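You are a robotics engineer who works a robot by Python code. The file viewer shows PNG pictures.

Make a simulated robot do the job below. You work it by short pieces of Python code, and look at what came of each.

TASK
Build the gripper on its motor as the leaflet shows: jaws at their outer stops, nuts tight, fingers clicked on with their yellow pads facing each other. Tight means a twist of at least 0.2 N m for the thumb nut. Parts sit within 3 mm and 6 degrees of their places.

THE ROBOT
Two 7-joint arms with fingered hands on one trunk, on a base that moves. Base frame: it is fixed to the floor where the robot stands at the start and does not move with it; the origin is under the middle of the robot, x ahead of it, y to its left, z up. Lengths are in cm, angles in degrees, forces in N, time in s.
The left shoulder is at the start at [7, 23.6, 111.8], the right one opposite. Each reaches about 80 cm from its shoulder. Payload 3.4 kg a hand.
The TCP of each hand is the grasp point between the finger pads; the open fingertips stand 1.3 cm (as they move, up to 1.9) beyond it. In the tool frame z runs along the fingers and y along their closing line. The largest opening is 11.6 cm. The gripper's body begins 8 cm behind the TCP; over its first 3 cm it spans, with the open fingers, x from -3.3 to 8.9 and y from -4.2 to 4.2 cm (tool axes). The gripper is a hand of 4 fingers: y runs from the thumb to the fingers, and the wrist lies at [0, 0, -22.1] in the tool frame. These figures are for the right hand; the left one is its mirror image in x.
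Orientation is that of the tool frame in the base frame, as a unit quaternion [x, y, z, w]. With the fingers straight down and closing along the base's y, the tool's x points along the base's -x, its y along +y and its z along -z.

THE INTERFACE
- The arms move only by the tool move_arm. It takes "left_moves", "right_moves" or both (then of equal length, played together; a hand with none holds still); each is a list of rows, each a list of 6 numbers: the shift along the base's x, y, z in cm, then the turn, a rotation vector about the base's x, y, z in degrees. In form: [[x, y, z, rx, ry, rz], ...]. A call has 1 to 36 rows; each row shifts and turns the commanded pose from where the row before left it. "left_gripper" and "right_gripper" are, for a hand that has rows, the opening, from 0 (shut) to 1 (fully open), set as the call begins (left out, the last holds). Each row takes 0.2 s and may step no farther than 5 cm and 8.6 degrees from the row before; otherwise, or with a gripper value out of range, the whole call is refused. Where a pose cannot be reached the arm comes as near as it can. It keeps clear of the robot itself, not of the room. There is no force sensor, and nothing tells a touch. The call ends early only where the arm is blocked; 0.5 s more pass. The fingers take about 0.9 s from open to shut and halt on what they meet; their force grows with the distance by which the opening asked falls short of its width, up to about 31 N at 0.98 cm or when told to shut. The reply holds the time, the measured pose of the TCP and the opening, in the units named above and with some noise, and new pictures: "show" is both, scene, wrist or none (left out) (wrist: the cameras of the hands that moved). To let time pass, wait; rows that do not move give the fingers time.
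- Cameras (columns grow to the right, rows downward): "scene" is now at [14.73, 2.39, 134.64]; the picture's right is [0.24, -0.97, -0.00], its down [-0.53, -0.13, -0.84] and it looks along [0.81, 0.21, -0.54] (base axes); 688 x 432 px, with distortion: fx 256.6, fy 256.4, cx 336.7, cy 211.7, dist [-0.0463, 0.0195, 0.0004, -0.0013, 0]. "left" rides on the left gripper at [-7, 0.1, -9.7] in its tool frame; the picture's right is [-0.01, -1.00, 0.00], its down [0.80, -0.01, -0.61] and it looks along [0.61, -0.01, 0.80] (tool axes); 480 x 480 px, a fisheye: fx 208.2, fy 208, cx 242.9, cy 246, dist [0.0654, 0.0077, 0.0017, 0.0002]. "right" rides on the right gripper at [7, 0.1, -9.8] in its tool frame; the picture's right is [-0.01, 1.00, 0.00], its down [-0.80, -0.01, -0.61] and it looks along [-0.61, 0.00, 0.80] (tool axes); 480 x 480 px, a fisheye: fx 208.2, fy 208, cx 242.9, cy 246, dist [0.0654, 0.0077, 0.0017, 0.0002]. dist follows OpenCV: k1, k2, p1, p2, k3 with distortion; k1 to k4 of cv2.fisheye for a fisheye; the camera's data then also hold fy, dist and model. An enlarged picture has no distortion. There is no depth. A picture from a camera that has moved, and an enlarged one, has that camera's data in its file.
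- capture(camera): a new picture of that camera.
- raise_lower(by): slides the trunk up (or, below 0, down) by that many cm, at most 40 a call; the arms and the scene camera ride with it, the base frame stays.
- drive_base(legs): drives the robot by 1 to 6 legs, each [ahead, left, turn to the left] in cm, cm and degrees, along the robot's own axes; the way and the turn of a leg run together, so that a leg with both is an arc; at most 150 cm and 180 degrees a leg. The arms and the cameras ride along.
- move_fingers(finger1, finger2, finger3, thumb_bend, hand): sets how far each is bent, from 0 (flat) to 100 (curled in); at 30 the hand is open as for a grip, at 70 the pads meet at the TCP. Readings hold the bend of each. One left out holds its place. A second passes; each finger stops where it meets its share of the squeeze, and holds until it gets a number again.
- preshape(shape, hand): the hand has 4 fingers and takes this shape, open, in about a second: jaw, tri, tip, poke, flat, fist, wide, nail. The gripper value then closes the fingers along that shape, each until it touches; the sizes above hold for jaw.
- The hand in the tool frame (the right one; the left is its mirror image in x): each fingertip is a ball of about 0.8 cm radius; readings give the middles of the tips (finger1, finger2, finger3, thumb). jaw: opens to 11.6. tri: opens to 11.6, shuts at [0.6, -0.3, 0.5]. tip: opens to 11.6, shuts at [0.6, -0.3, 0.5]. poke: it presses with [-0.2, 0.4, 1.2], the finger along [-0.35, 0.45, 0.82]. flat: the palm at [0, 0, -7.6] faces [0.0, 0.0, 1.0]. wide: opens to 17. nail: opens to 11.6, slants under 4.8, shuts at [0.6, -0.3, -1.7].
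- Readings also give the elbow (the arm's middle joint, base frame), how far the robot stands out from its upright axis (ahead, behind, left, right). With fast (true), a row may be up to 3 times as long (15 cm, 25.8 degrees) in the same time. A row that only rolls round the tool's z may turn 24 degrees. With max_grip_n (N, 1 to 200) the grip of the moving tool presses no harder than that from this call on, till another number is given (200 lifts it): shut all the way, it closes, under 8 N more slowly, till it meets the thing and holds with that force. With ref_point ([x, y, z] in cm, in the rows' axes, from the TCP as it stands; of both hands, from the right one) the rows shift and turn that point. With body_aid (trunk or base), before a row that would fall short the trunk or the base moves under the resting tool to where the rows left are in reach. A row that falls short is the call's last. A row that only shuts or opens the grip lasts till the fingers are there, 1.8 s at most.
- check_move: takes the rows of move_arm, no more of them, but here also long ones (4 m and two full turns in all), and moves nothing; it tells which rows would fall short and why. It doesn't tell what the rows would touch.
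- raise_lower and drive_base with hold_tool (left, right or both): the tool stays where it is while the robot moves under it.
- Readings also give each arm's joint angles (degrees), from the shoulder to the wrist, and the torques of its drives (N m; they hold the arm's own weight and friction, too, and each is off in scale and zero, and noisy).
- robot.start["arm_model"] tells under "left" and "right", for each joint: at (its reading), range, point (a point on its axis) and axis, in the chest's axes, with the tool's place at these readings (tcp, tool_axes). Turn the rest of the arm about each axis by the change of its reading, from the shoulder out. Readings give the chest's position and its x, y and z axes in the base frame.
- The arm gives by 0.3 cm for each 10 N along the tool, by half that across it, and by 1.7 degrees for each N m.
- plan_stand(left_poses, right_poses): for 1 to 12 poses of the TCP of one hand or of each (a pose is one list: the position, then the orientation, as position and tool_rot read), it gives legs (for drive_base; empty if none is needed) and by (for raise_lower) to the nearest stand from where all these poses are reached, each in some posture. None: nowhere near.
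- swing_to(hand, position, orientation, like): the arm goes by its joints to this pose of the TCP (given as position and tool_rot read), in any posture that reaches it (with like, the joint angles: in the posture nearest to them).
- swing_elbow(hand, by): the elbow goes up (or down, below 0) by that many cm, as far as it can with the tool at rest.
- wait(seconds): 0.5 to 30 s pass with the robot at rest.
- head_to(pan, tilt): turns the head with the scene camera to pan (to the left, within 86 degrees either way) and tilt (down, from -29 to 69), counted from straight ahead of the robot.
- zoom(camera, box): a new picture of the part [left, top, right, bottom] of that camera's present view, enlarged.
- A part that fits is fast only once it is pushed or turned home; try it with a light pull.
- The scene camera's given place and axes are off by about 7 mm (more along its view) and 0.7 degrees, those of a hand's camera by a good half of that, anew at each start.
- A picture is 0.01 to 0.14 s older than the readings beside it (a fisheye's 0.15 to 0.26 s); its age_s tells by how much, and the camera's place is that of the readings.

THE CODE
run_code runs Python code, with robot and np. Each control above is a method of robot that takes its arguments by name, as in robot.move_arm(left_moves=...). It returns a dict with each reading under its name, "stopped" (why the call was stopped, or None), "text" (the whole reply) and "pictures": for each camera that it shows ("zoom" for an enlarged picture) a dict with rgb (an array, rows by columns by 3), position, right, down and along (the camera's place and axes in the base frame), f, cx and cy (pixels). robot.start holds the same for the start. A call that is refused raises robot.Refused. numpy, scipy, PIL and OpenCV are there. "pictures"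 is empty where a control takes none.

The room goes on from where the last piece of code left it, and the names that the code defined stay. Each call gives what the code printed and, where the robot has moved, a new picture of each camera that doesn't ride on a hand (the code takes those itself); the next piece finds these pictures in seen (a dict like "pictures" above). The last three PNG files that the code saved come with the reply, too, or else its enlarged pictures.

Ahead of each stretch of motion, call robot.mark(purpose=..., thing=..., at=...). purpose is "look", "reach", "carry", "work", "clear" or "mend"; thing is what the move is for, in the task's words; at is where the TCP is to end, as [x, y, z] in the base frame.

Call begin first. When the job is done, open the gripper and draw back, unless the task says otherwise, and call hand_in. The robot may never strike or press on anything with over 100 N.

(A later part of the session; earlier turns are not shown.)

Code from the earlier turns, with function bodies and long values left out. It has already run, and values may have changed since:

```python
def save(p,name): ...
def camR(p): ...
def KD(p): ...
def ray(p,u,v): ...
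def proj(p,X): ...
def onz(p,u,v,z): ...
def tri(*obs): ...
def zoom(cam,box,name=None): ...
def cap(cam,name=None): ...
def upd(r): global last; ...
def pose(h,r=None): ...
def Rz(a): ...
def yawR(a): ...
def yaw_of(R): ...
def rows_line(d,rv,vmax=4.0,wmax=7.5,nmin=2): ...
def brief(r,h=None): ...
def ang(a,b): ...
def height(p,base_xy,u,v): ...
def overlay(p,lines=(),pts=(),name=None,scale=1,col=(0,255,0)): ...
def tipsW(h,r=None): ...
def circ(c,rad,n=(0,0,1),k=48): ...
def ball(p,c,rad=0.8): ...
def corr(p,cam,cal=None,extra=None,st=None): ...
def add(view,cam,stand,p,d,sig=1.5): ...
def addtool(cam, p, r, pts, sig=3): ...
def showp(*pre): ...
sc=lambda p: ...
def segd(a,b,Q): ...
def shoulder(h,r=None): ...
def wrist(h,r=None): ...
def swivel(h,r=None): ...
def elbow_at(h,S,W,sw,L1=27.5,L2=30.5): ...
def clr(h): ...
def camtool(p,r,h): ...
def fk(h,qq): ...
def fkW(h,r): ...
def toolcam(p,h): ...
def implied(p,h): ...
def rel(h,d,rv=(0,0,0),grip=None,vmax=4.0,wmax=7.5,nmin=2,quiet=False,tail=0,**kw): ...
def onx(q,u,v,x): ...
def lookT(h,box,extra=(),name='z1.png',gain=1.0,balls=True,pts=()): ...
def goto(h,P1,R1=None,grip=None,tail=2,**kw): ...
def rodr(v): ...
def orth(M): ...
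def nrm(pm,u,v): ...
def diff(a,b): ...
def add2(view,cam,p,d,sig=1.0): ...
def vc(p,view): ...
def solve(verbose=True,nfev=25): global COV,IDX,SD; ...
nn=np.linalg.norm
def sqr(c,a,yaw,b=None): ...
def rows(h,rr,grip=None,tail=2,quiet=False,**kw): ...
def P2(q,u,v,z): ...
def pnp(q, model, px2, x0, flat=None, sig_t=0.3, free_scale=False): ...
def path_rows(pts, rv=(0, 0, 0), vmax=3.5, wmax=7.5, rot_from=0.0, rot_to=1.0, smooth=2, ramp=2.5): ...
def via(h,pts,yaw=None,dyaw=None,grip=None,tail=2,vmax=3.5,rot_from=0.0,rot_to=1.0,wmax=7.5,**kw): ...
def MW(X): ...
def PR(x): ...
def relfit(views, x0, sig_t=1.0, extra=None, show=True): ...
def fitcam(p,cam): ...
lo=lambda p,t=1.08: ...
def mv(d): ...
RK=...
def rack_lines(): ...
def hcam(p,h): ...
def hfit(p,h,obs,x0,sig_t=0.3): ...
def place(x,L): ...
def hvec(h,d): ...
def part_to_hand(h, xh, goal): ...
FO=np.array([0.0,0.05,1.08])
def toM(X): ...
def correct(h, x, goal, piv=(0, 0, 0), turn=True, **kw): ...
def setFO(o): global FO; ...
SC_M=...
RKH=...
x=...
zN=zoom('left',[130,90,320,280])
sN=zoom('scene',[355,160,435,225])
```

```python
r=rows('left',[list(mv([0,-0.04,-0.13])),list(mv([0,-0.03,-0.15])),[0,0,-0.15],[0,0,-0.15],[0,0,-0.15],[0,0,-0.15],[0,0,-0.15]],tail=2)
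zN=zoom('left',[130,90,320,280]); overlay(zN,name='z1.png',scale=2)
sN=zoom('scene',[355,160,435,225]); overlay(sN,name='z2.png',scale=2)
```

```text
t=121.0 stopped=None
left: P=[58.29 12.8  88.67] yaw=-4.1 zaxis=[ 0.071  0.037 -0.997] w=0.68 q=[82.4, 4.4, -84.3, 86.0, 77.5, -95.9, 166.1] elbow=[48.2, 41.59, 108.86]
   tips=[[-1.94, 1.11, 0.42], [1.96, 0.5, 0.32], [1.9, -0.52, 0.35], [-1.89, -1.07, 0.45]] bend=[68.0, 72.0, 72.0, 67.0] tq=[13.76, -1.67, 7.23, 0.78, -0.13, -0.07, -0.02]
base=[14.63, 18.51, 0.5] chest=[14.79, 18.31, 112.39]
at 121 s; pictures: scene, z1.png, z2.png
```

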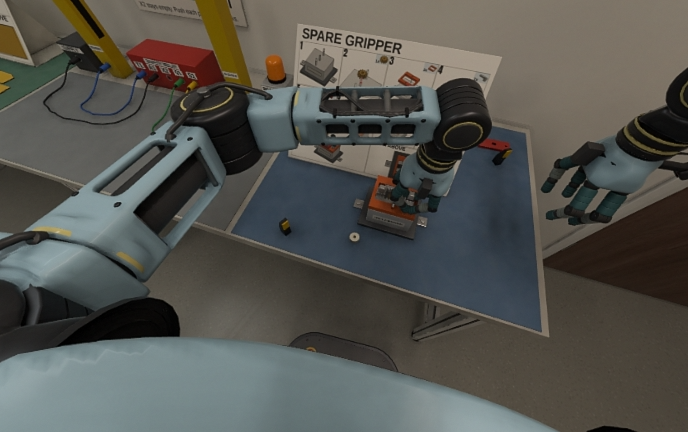

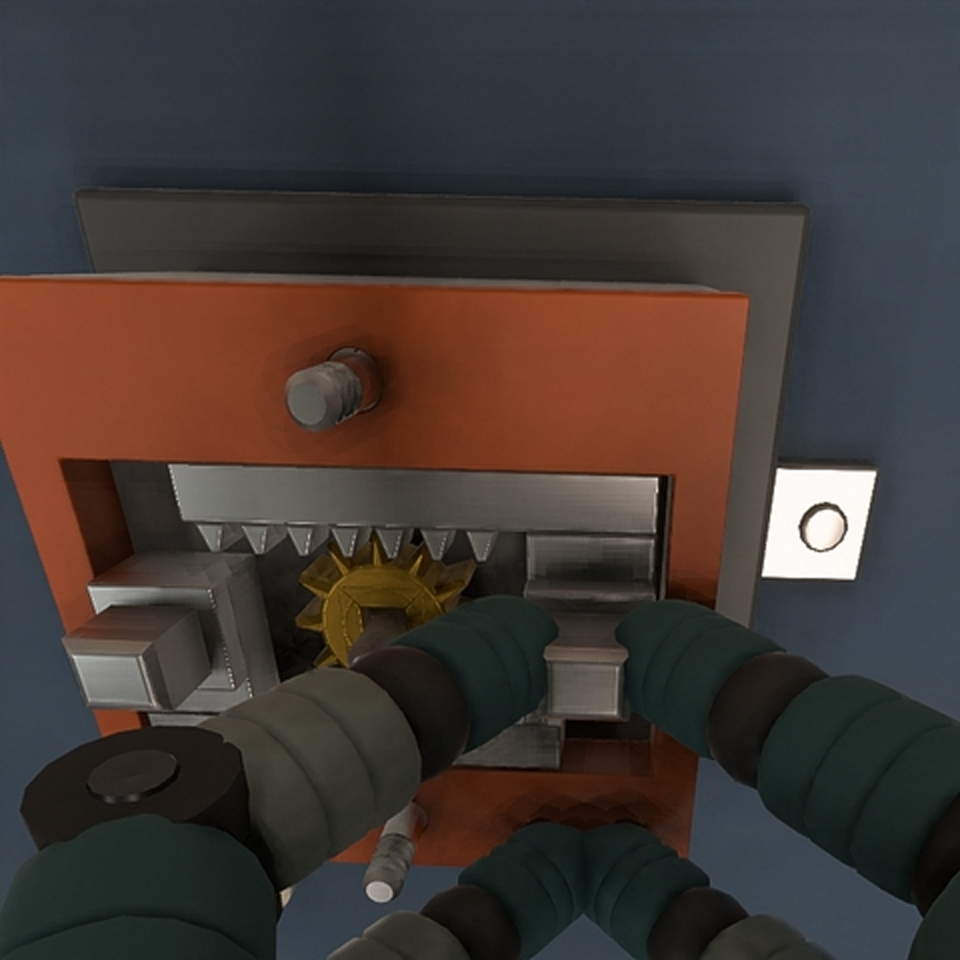

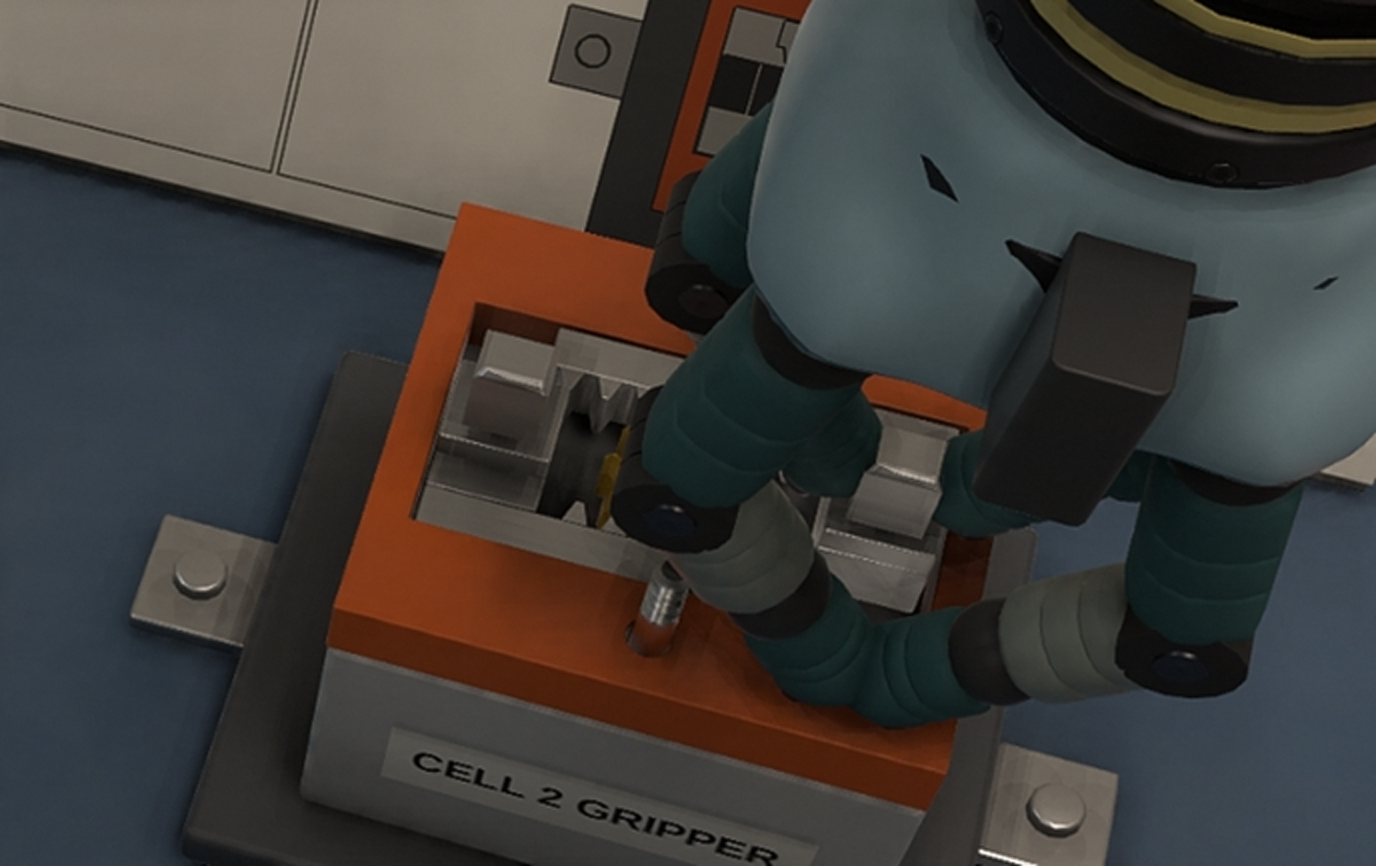

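```python
r=rows('left',[list(mv([-0.02,-0.08,-0.04])),list(mv([0,-0.08,-0.03]))],tail=2)
zN=zoom('left',[170,130,310,270]); overlay(zN,name='z1.png',scale=2)
```

```text
t=121.9 stopped=None
left: P=[58.1  12.83 88.7 ] yaw=-4.0 zaxis=[ 0.073  0.037 -0.997] w=0.67 q=[82.3, 4.2, -84.3, 86.0, 77.3, -95.9, 166.3] elbow=[48.48, 41.36, 109.05]
   tips=[[-1.94, 1.05, 0.34], [1.96, 0.5, 0.32], [1.9, -0.52, 0.35], [-1.89, -1.07, 0.45]] bend=[69.0, 72.0, 72.0, 67.0] tq=[12.46, -2.0, 6.66, 1.07, 0.07, 0.15, -0.04]
base=[14.63, 18.51, 0.5] chest=[14.78, 18.34, 112.4]
at 122 s; pictures: scene, z1.png
```

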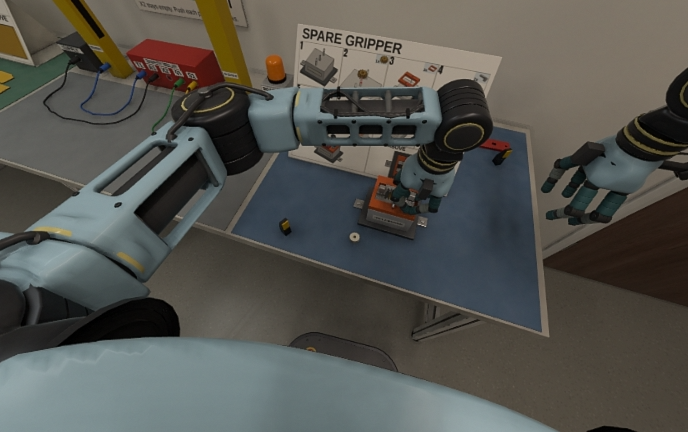

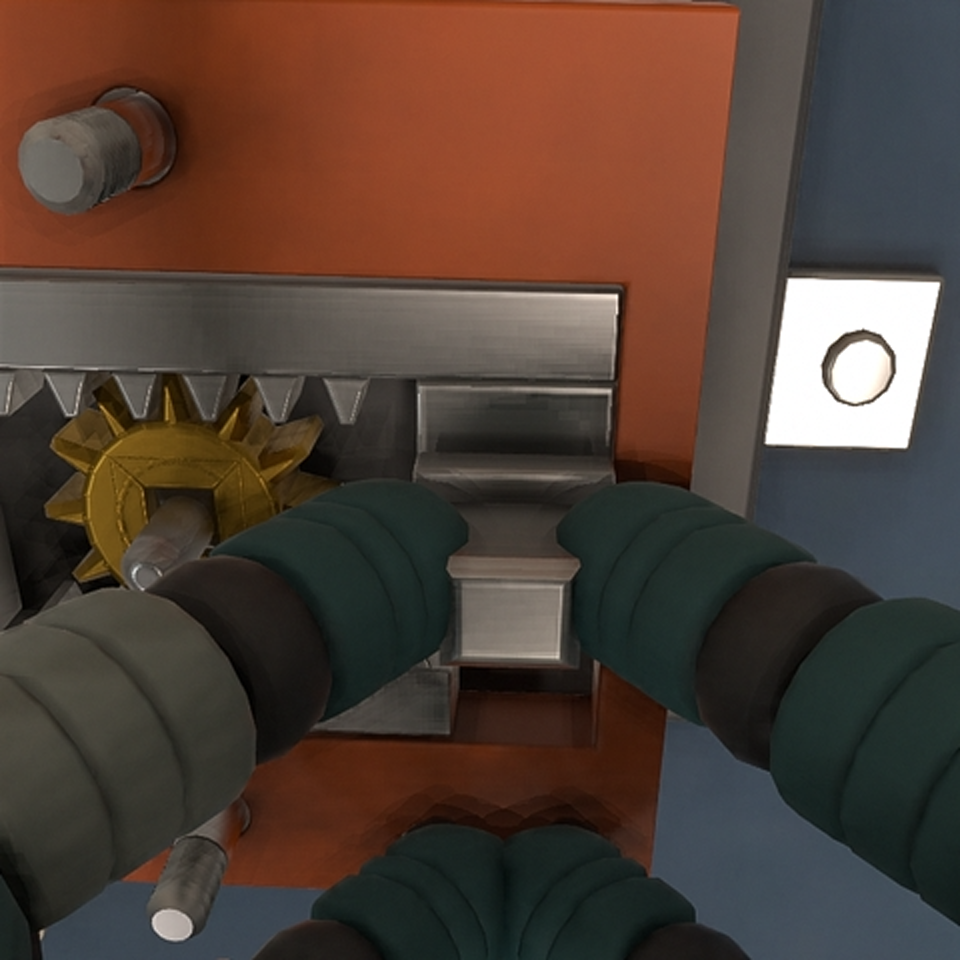

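```python
robot.mark(purpose="clear",thing="second rack (jaw)",at=[48,42,95])
r=rows('left',[[0,0,0.02],[0,0,0.02],[0,0,0],[0,-0.03,0.4],[0,-0.05,1.0],[0,0,1.5]],grip=0.14,tail=0,quiet=True)
P,R=pose('left'); rv=(yawR(-139.5)*R.inv()).as_rotvec(degrees=True); print(rv)
r=rows('left',path_rows(np.array([[57.5,14,95],[53,28,95.5],[48,42,95]])-P,rv,vmax=4,wmax=8.3),grip=0.29,max_grip_n=6,tail=1)
sO=zoom('scene',[355,160,435,225]); overlay(sO,name='z1.png',scale=2)
sCv=zoom('scene',[468,126,522,170]); overlay(sCv,name='z2.png',scale=2)
```

```text
[   3.932    4.572 -135.507]
t=128.7 stopped=None
left: P=[47.97 41.86 94.71] yaw=-139.5 zaxis=[ 0.001 -0.002 -1.   ] w=3.43 q=[78.5, 72.3, -68.1, 136.6, 95.4, -99.8, 14.1] elbow=[31.67, 67.57, 111.34]
   tips=[[-1.93, 2.52, 0.53], [1.91, 2.44, 0.45], [1.84, -2.43, 0.51], [-1.88, -2.49, 0.46]] bend=[59.0, 59.0, 58.0, 58.0] tq=[7.15, 1.54, 5.32, -0.57, 0.02, -0.12, -0.02]
base=[14.63, 18.51, 0.5] chest=[14.63, 18.31, 112.57]
at 129 s; pictures: scene, z1.png, z2.png
```

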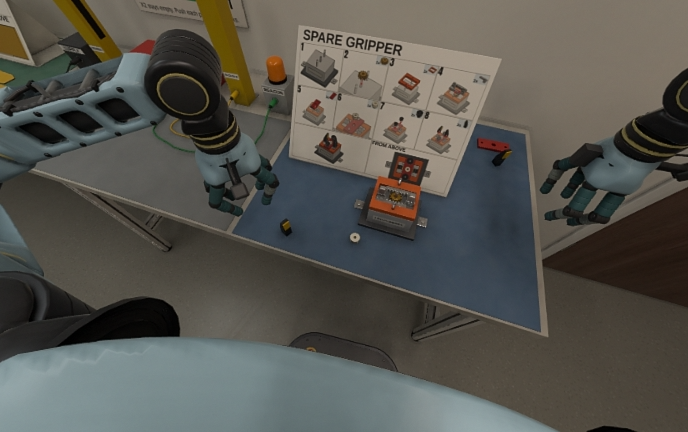

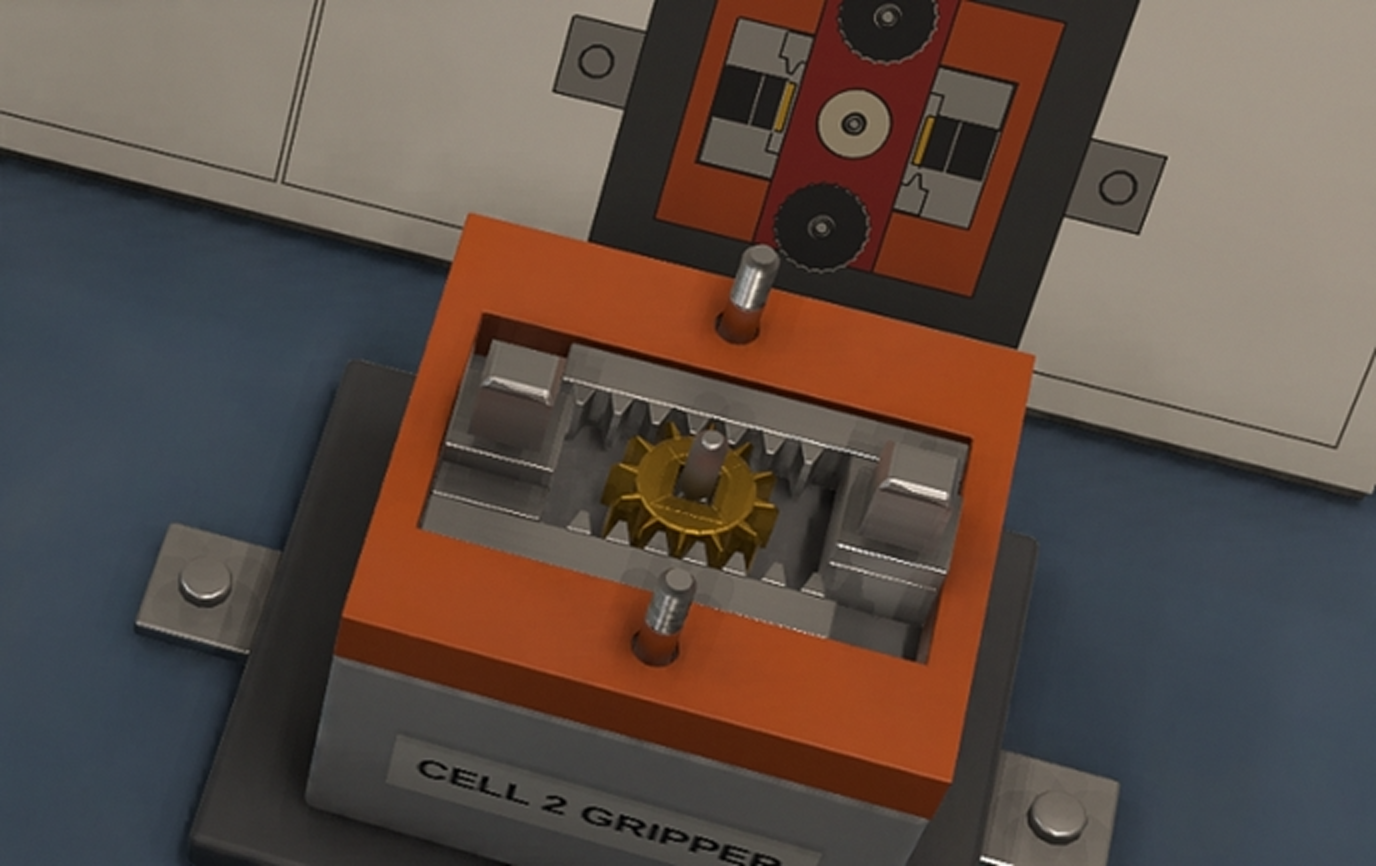

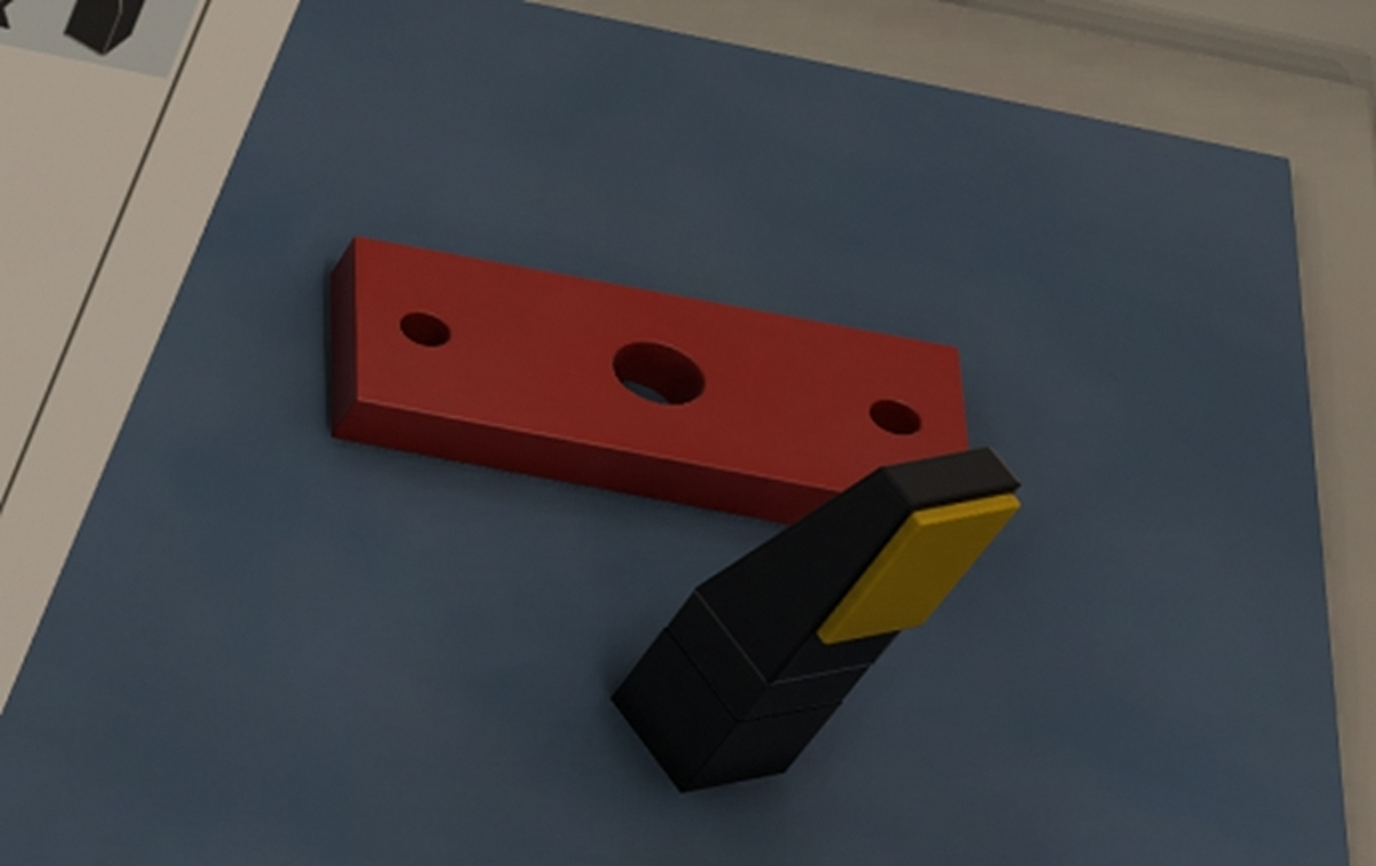

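```python
q=corr(sCv,'scene'); ZT=80.0
b=P2(q,332,437,ZT); t=height(q,b,357/2,400/2); print('cover thick',t-b)
hs=[P2(q,*k,t[2]) for k in [(425,329),(659,373),(895,417)]]; print(hs,ang(hs[2],hs[0]))
print('big hole',nn(P2(q,612,365,t[2])-P2(q,706,381,t[2])),'width',nn(P2(q,357,400,t[2])-P2(q,355,237,t[2])))
fb=[P2(q,*k,ZT) for k in [(611,698),(681,792),(785,771)]]; print(fb,ang(fb[0],fb[1]),ang(fb[1],fb[2]))
for k in [(741,720),(769,684),(906,507)]: print('h',height(q,fb[1],k[0]/2,k[1]/2))
H_=height(q,fb[1],906/2,507/2)[2]
tp=[P2(q,*k,H_) for k in [(882,467),(906,507),(1021,484),(990,448)]]; print(np.array(tp),ang(tp[0],tp[1]),ang(tp[1],tp[2]))
print('pad',height(q,fb[1],826/2,642/2),height(q,fb[1],917/2,514/2))
FA_C=(fb[0]+fb[2])/2; FA_Y=ang(fb[0],fb[1])[0]; print(FA_C,FA_Y)
CV_C=hs[1]; CV_Y=ang(hs[2],hs[0])[0]
```

```text
cover thick [-0.01  -0.025  0.74 ]
[array([89.803, -6.803, 80.74 ]), array([ 89.676, -10.103,  80.74 ]), array([ 89.558, -13.386,  80.74 ])] (87.9, 6.59)
big hole 1.3190285486638569 width 3.576427082005755
[array([83.586, -9.398, 80.   ]), array([ 81.965, -10.232,  80.   ]), array([ 82.731, -11.683,  80.   ])] (-152.8, 1.82) (-62.2, 1.64)
h [ 81.944 -10.271  81.49 ]
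h [ 81.945 -10.269  82.201]
h [ 81.954 -10.252  85.516]
[[ 82.653 -10.012  85.516]
 [ 81.962 -10.247  85.516]
 [ 82.766 -11.753  85.516]
 [ 83.365 -11.429  85.516]] (-161.3, 0.73) (-61.9, 1.71)
pad [ 81.83  -10.478  83.187] [ 81.878 -10.392  85.497]
[ 83.158 -10.541  80.   ] -152.8
at 129 s; pictures: none, as the robot has not moved
```

```python
R1=yawR(CV_Y-90); tgt=np.array([CV_C[0],CV_C[1],87.5])-R1.apply([1.9,0,0]); print(tgt)
robot.mark(purpose="reach",thing="cover",at=[tgt[0],tgt[1],81.3])
r=upd(robot.drive_base(legs=[[17.5,0,0]])); brief(r)
r=via('right',[[88,-11,93.5],tgt],yaw=CV_Y-90,grip=0.83,max_grip_n=6,tail=3)
zP,q=lookT('right',[130,70,350,290],balls=False)
```

```text
[ 91.575 -10.172  87.5  ]
t=130.7 stopped=None
left: P=[65.69 41.93 94.78] yaw=-139.4 zaxis=[-0.002 -0.001 -1.   ] w=3.43 q=[78.5, 72.1, -68.2, 136.4, 95.4, -99.9, 14.3] elbow=[49.42, 67.42, 111.36]
   tips=[[-1.93, 2.52, 0.53], [1.91, 2.44, 0.45], [1.84, -2.43, 0.51], [-1.88, -2.49, 0.46]] bend=[59.0, 59.0, 58.0, 58.0] tq=[8.0, 1.69, 5.7, -0.08, 0.12, -0.01, -0.01]
right: P=[ 77.75 -12.16  94.83] yaw=88.2 zaxis=[-0.007 -0.001 -1.   ] w=4.19 q=[85.2, 67.0, -76.2, 106.3, 90.9, -99.5, -138.6] elbow=[52.75, -29.0, 112.24]
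   tips=[[1.89, 2.94, 0.49], [-1.9, 2.95, 0.49], [-1.9, -2.91, 0.53], [1.95, -2.91, 0.52]] bend=[55.0, 55.0, 55.0, 56.0] tq=[9.36, 1.31, 6.55, 0.47, 0.09, -0.02, 0.16]
base=[31.71, 18.49, 0.3] chest=[32.39, 18.6, 112.5]
t=134.2 stopped=None
right: P=[ 91.55 -10.16  87.57] yaw=-2.1 zaxis=[-0.004  0.006 -1.   ] w=9.78 q=[81.7, 38.2, -78.1, 61.9, 81.3, -92.8, -64.9] elbow=[62.25, -19.89, 109.0]
   tips=[[1.83, 5.54, 0.5], [-1.88, 5.66, 0.43], [-1.95, -5.56, 0.51], [1.94, -5.62, 0.42]] bend=[37.0, 37.0, 37.0, 36.0] tq=[13.11, 1.34, 5.19, 1.34, 0.1, 0.01, 0.11]
base=[31.71, 18.49, 0.3] chest=[32.24, 18.51, 111.68]
at 134 s; pictures: scene, z1.png
```

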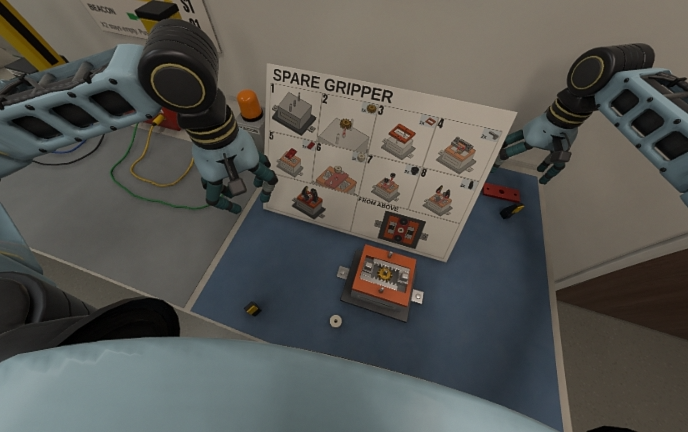

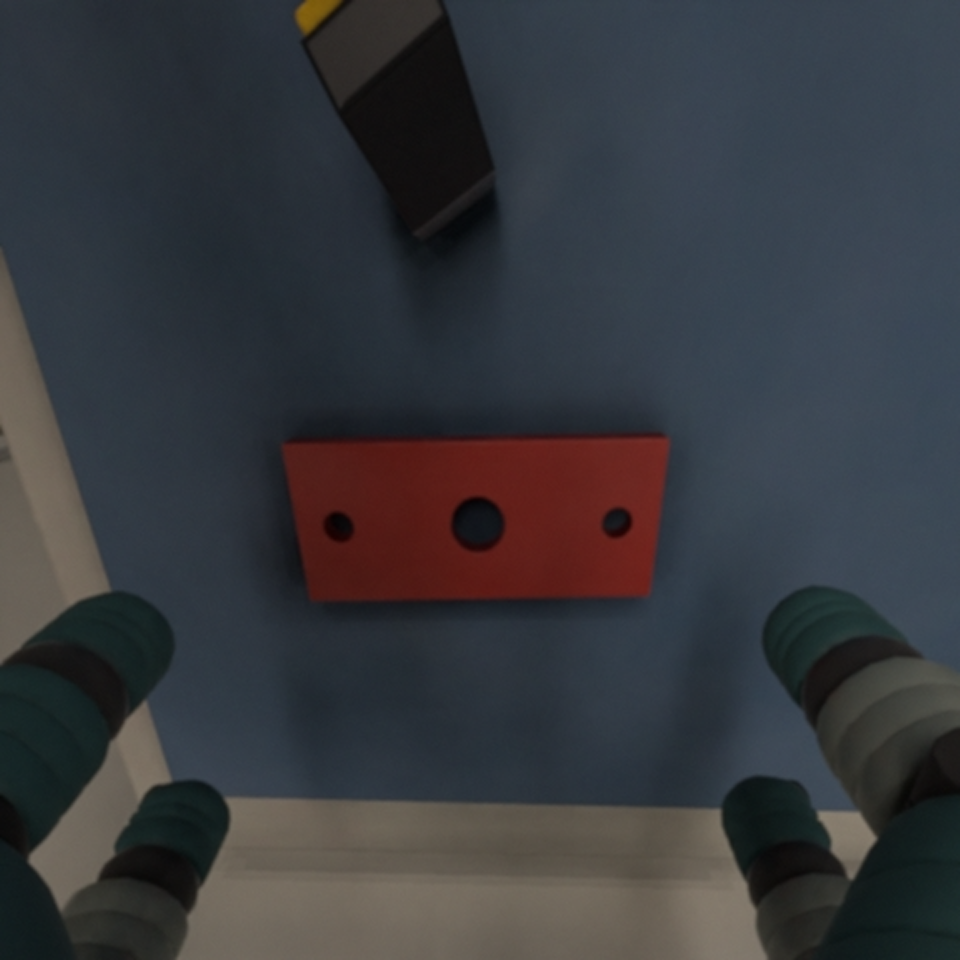

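```python
CV=dict(NL=(-4.25,1.77,0),FL=(4.25,1.77,0),FR=(4.25,-1.77,0),NR=(-4.25,-1.77,0),hN=(-3.3,0,0),hF=(3.3,0,0),c=(0,0,0))
for k in ('NL','FL','FR','NR'): CV[k+'b']=CV[k][:2]+(-0.77,)
x=hfit(zP,'right',[(CV['NL'],(283,443)),(CV['FL'],(669,436)),(CV['FR'],(651,597)),(CV['NR'],(310,601)),(CV['hN'],(338.5,527)),(CV['c'],(478,524.5)),(CV['hF'],(617,522.5))],[-1.9,0,-6.7,0,0,90])
r=rel('right',hvec('right',[x[0]+1.88,x[1],0])+[0,0,x[2]+0.55],[0,0,x[5]-90],vmax=1.6,tail=2)
zP2,q=lookT('right',[130,90,350,310],balls=False)
```

```text
pose [-2.006  0.018 -6.577 -0.072 -0.019 90.292] +- [0.024 0.018 0.074 0.297 0.296 0.258] rms 0.53
t=135.9 stopped=None
right: P=[ 91.59 -10.16  81.54] yaw=-1.9 zaxis=[-0.004  0.006 -1.   ] w=9.78 q=[75.9, 37.0, -79.8, 59.1, 79.9, -85.6, -66.2] elbow=[62.11, -18.69, 106.5]
   tips=[[1.83, 5.54, 0.5], [-1.88, 5.66, 0.43], [-1.95, -5.56, 0.51], [1.94, -5.62, 0.42]] bend=[37.0, 37.0, 37.0, 36.0] tq=[12.69, 1.46, 5.13, 1.03, -0.03, 0.03, 0.16]
base=[31.71, 18.49, 0.3] chest=[32.31, 18.59, 111.91]
at 136 s; pictures: scene, z1.png
```

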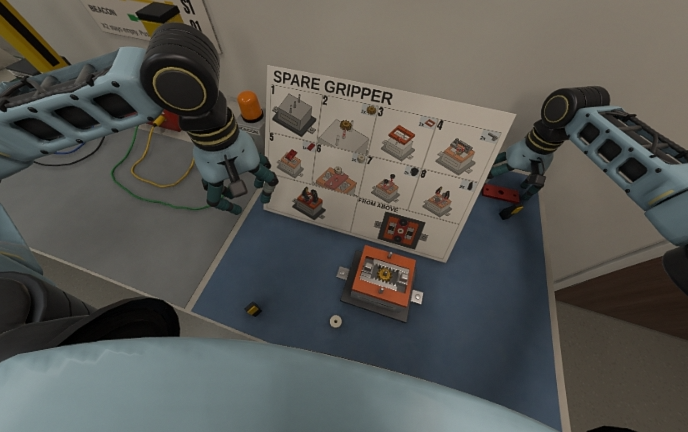

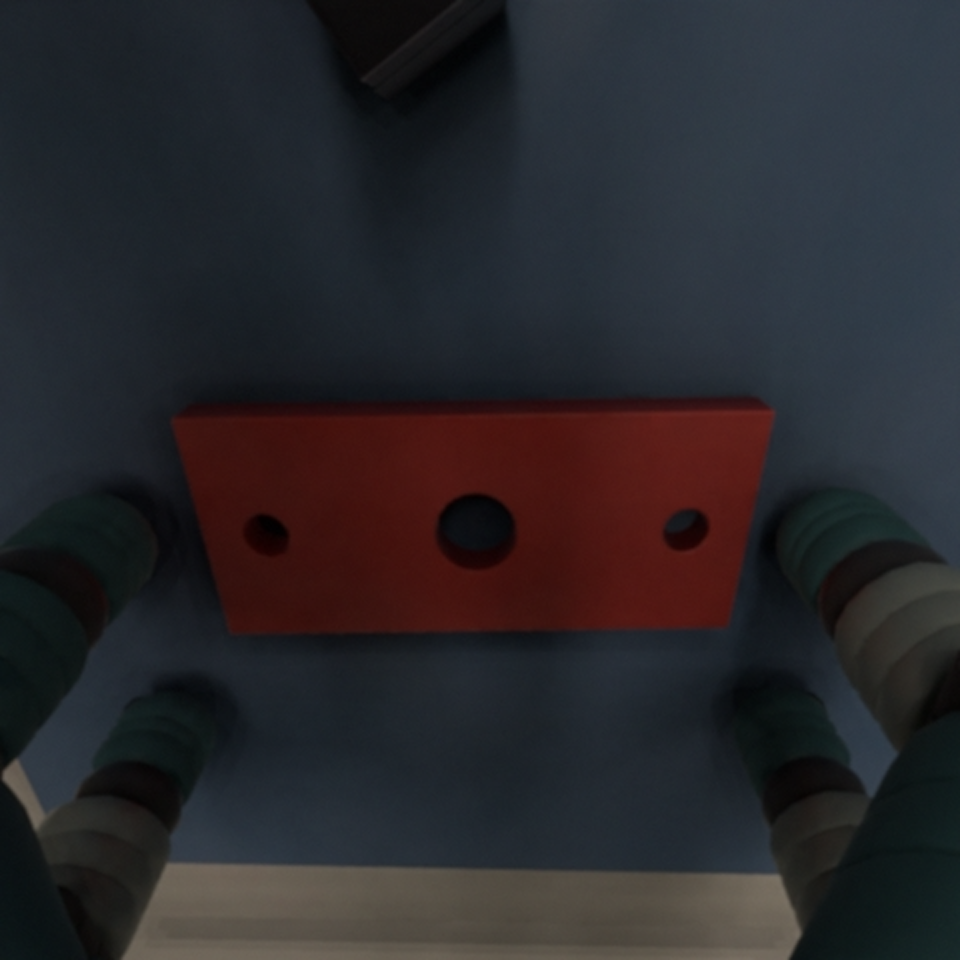

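```python
x=hfit(zP2,'right',[(CV['NL'],(172,419)),(CV['FL'],(775,411)),(CV['FR'],(728,628)),(CV['NR'],(230,634)),(CV['hN'],(266.5,535)),(CV['c'],(476,532)),(CV['hF'],(686.5,529.5)),(CV['NLb'],(192,404)),(CV['FLb'],(755,397))],[-1.9,0,-0.5,0,0,90])
dz=float(np.clip(x[2]+0.3,-0.35,0))
r=rel('right',hvec('right',[x[0]+1.88,x[1],0])+[0,0,dz],tail=1)
r=rows('right',[[0]*6],grip=7.6/11.6,tail=0,max_grip_n=6)
r=upd(robot.wait(seconds=0.5)); brief(r,'right')
zP3,q=lookT('right',[130,90,350,310],balls=False)
```

```text
pose [-1.971  0.117 -0.727 -0.112  0.052 90.134] +- [0.013 0.012 0.027 0.283 0.277 0.173] rms 0.51
t=136.7 stopped=None
right: P=[ 91.47 -10.09  81.23] yaw=-1.9 zaxis=[-0.004  0.004 -1.   ] w=9.79 q=[75.6, 37.0, -79.9, 59.5, 79.7, -85.2, -65.9] elbow=[62.08, -19.22, 106.75]
   tips=[[1.83, 5.54, 0.5], [-1.88, 5.66, 0.43], [-1.95, -5.56, 0.51], [1.94, -5.62, 0.42]] bend=[37.0, 37.0, 37.0, 36.0] tq=[12.25, 1.87, 4.91, 1.28, 0.07, -0.09, 0.2]
base=[31.71, 18.49, 0.3] chest=[32.3, 18.59, 111.91]
t=137.7 stopped=None
right: P=[ 91.34 -10.09  81.4 ] yaw=-1.8 zaxis=[ 0.     0.002 -1.   ] w=8.16 q=[75.6, 37.1, -79.9, 59.6, 79.6, -85.2, -65.7] elbow=[62.08, -19.22, 106.75]
   tips=[[1.92, 4.83, 0.48], [-1.91, 4.27, 0.65], [-1.88, -4.3, 0.52], [1.84, -4.88, 0.54]] bend=[42.0, 46.0, 46.0, 41.0] tq=[11.5, 1.39, 4.24, 1.45, 0.2, -0.04, 0.18]
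base=[31.71, 18.49, 0.3] chest=[32.26, 18.6, 111.91]
t=138.2 stopped=None
right: P=[ 91.34 -10.08  81.4 ] yaw=-1.8 zaxis=[ 0.     0.002 -1.   ] w=7.9 q=[75.6, 37.1, -79.8, 59.6, 79.6, -85.2, -65.8] elbow=[62.08, -19.22, 106.75]
   tips=[[1.93, 4.94, 0.5], [-1.95, 4.22, 0.57], [-1.88, -4.3, 0.52], [1.84, -4.88, 0.54]] bend=[42.0, 46.0, 46.0, 42.0] tq=[11.73, 1.61, 4.25, 0.89, 0.12, -0.09, 0.13]
base=[31.71, 18.49, 0.3] chest=[32.26, 18.61, 111.91]
at 138 s; pictures: scene, z1.png
```

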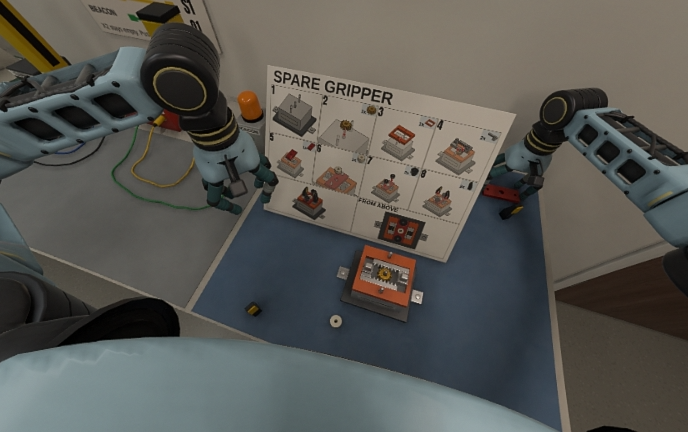

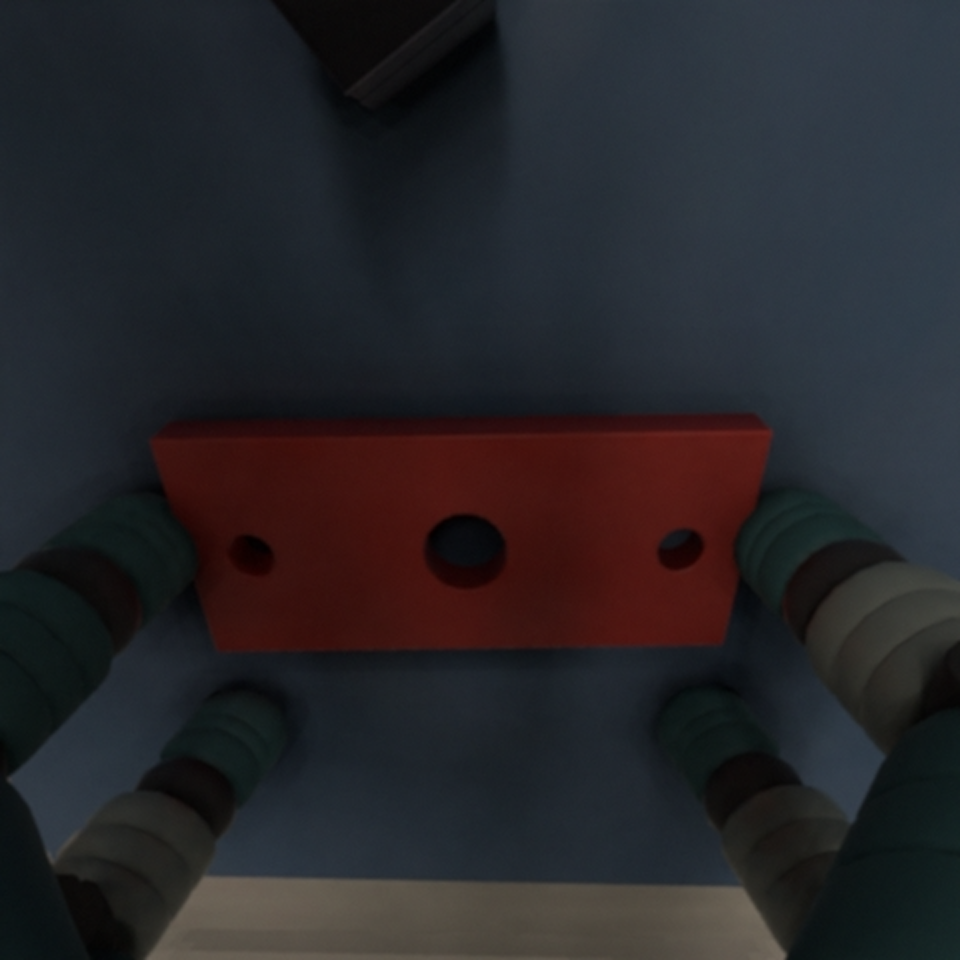

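```python
robot.mark(purpose="carry",thing="cover",at=[60.15,17.5,88.4])
r=rel('right',[0,0,2.5],vmax=0.7,tail=2)
zP4,q=lookT('right',[130,90,350,310],balls=False,gain=1.4)
```

```text
t=140.4 stopped=None
right: P=[91.44 -9.94 83.81] yaw=-1.8 zaxis=[-0.004  0.006 -1.   ] w=7.62 q=[77.5, 38.0, -78.8, 61.5, 80.0, -88.2, -65.0] elbow=[61.89, -19.32, 107.3]
   tips=[[1.91, 4.88, 0.41], [-1.93, 4.01, 0.58], [-1.92, -4.03, 0.53], [1.88, -4.92, 0.44]] bend=[42.0, 48.0, 48.0, 42.0] tq=[13.42, 1.01, 5.25, 1.23, 0.07, -0.01, 0.18]
base=[31.71, 18.49, 0.3] chest=[32.31, 18.58, 111.91]
at 140 s; pictures: scene, z1.png
```

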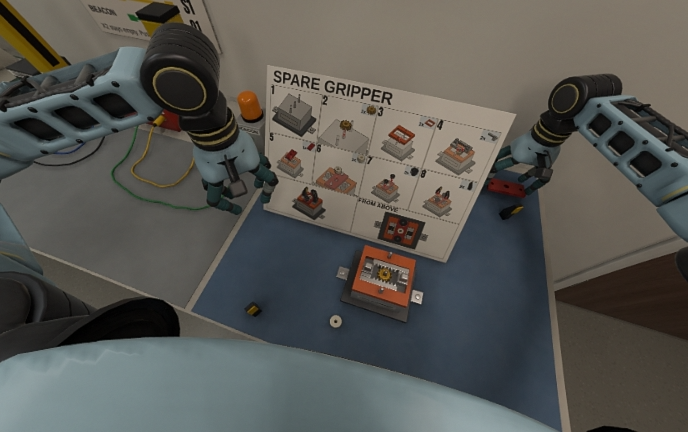

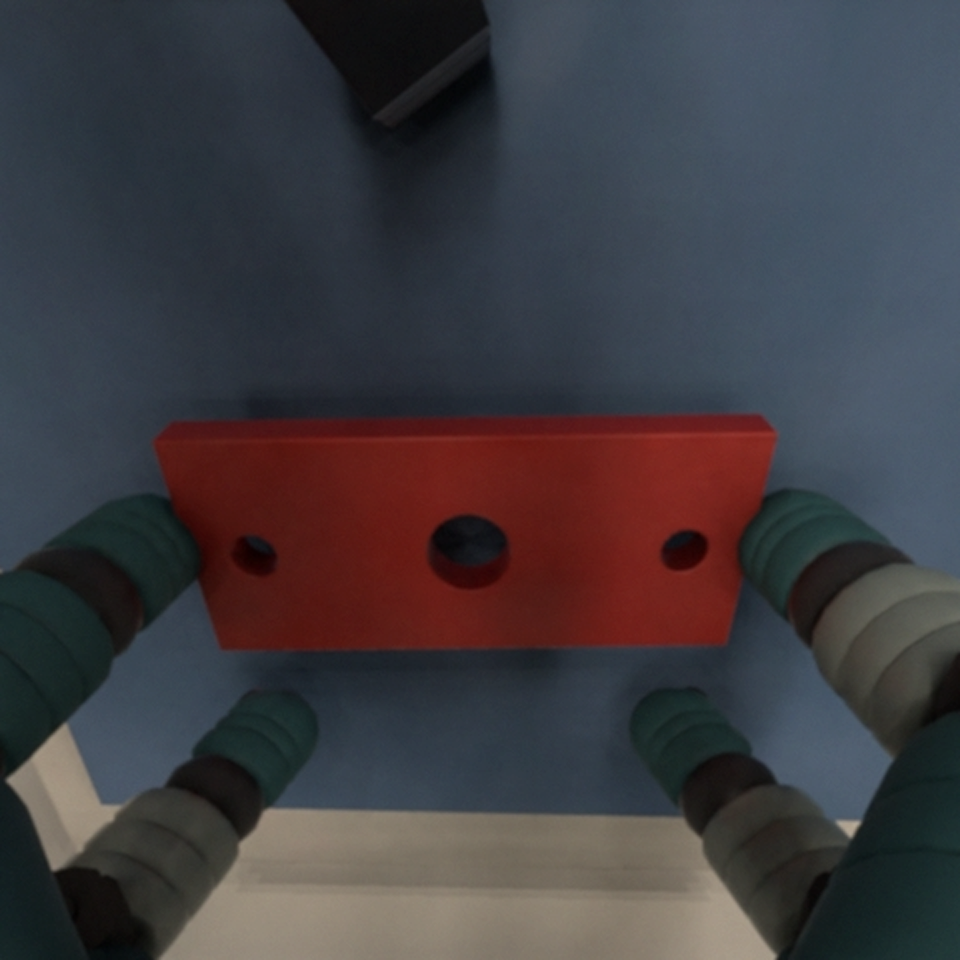

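```python
xh=hfit(zP4,'right',[(CV['NL'],(155,442)),(CV['FL'],(777,434)),(CV['FR'],(728,644)),(CV['NR'],(221,649)),(CV['hN'],(255,555.5)),(CV['c'],(469,552)),(CV['hF'],(685,550.5)),(CV['NLb'],(174,423)),(CV['FLb'],(760,414))],[-1.9,0,-0.5,0,0,90],sig_t=5)
P,R=pose('right')
r=via('right',[P+[0,0,6],[85,-9,93.5]],yaw=25,vmax=2.5,tail=0,rot_from=0.3)
r=upd(robot.drive_base(legs=[[-17.5,0,0]])); brief(r,'right')
xh2=xh.copy(); xh2[3:5]=0
tP,tR=part_to_hand('right',xh2,np.array([0,0,5.9,0,0,180.])); print(tP,yaw_of(tR))
r=via('right',[[62,2,94],[60.2,14,93.5],tP],yaw=yaw_of(tR),vmax=2.8,tail=3)
zQ=zoom('right',[130,70,350,290]); overlay(zQ,name='z1.png',scale=2)
sQ=zoom('scene',[355,160,435,225]); overlay(sQ,name='z2.png',scale=2)
```

```text
pose [-1.828  0.02  -0.297  3.163 -0.274 90.294] +- [0.013 0.019 0.027 0.763 0.684 0.295] rms 0.54
t=142.5 stopped=None
right: P=[84.83 -9.03 93.28] yaw=25.1 zaxis=[-0.003  0.005 -1.   ] w=7.66 q=[84.3, 50.7, -75.8, 87.0, 86.1, -99.6, -79.1] elbow=[58.71, -24.37, 110.48]
   tips=[[1.91, 4.88, 0.41], [-1.84, 4.04, 0.48], [-2.02, -4.09, 0.52], [1.88, -4.92, 0.44]] bend=[42.0, 47.0, 47.0, 42.0] tq=[11.49, 0.42, 6.07, 0.44, 0.13, -0.09, 0.14]
base=[31.71, 18.49, 0.3] chest=[32.3, 18.57, 111.87]
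t=144.8 stopped=None
right: P=[67.48 -9.14 93.16] yaw=25.1 zaxis=[-0.005  0.003 -1.   ] w=7.44 q=[84.3, 50.7, -75.7, 87.0, 86.1, -99.6, -79.0] elbow=[41.22, -24.7, 110.71]
   tips=[[1.91, 4.88, 0.41], [-1.89, 3.94, 0.51], [-1.94, -4.03, 0.6], [1.88, -4.92, 0.44]] bend=[42.0, 48.0, 48.0, 43.0] tq=[11.9, 1.13, 6.0, 1.09, 0.08, -0.06, 0.15]
base=[14.77, 18.53, 0.3] chest=[14.85, 18.36, 111.92]
[60.173 17.44  92.247] 85.20550367342054
t=148.7 stopped=None
right: P=[60.26 17.52 92.2 ] yaw=84.8 zaxis=[-0.003 -0.003 -1.   ] w=7.69 q=[85.6, 17.3, -79.6, 90.9, 85.9, -99.4, -101.4] elbow=[48.8, -10.23, 110.04]
   tips=[[1.92, 4.6, 0.49], [-1.86, 4.56, 0.49], [-1.95, -4.44, 0.47], [1.91, -4.59, 0.49]] bend=[44.0, 44.0, 44.0, 44.0] tq=[11.52, 0.37, 6.22, 0.99, 0.05, -0.03, 0.12]
base=[14.77, 18.53, 0.3] chest=[14.93, 18.48, 111.53]
at 149 s; pictures: scene, z1.png, z2.png
```

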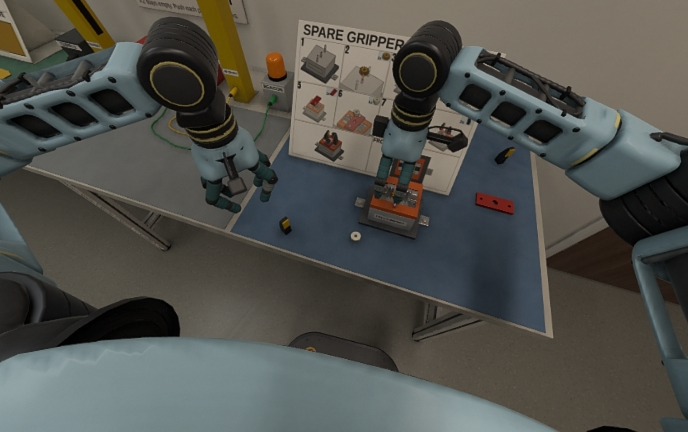

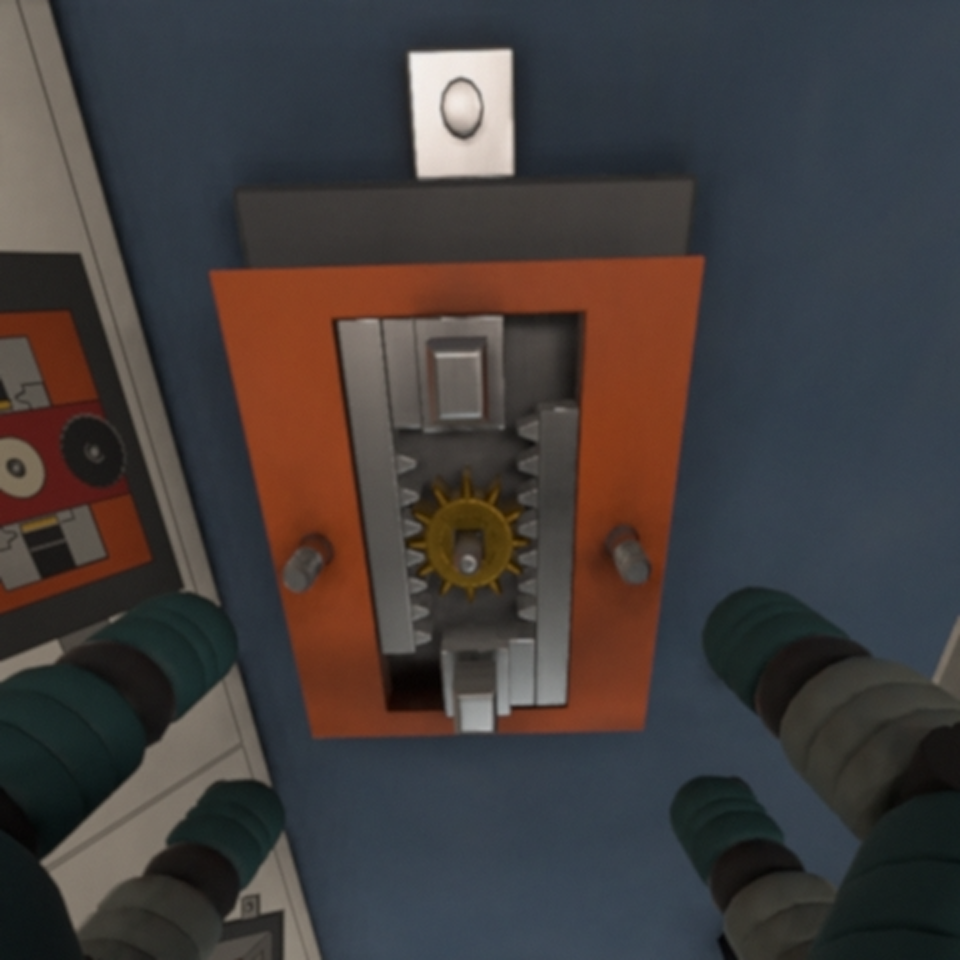

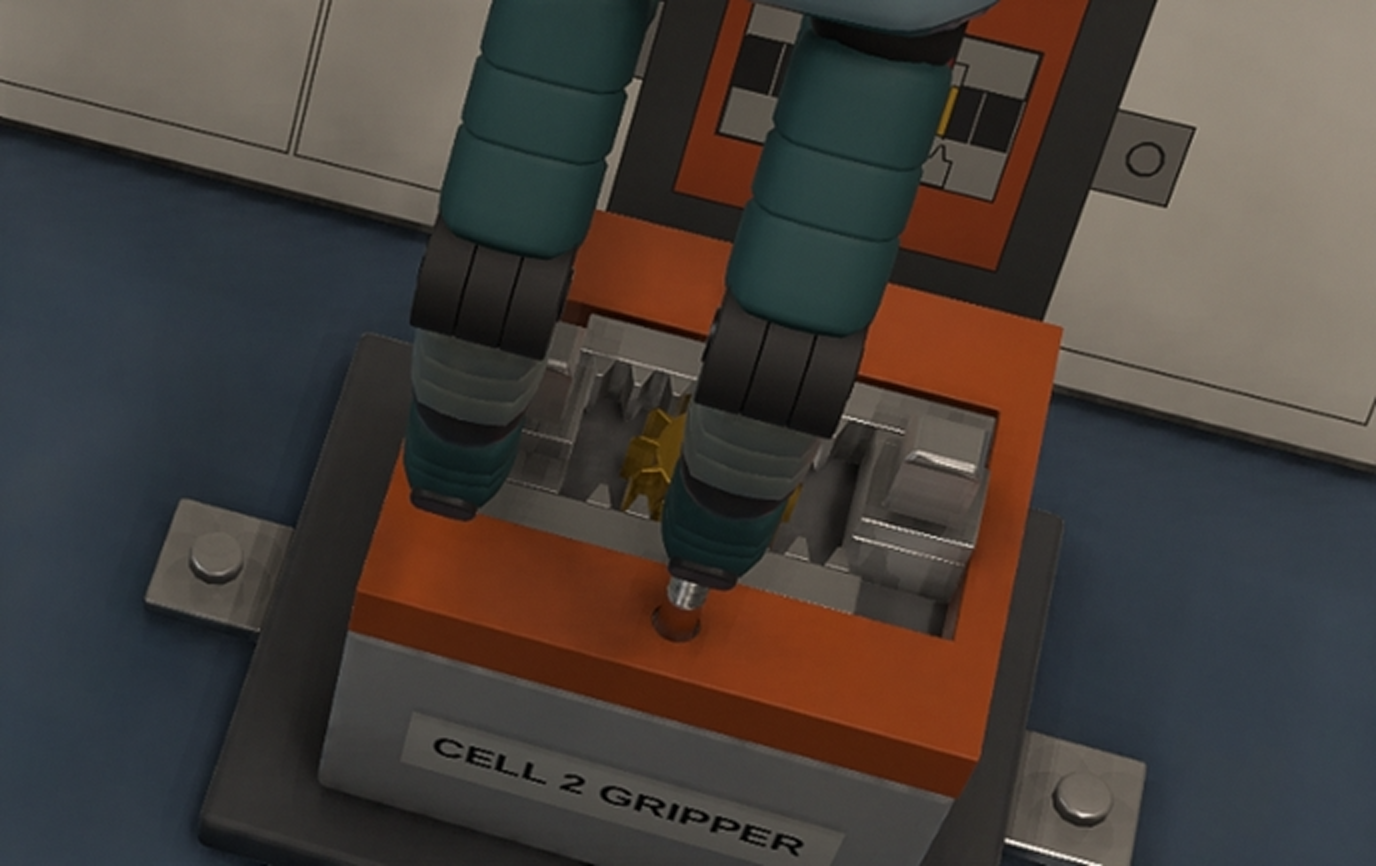

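```python
sCv=zoom('scene',[468,185,522,222]); overlay(sCv,name='z2.png',scale=2)
```

```text
at 149 s; pictures: z2.png
```

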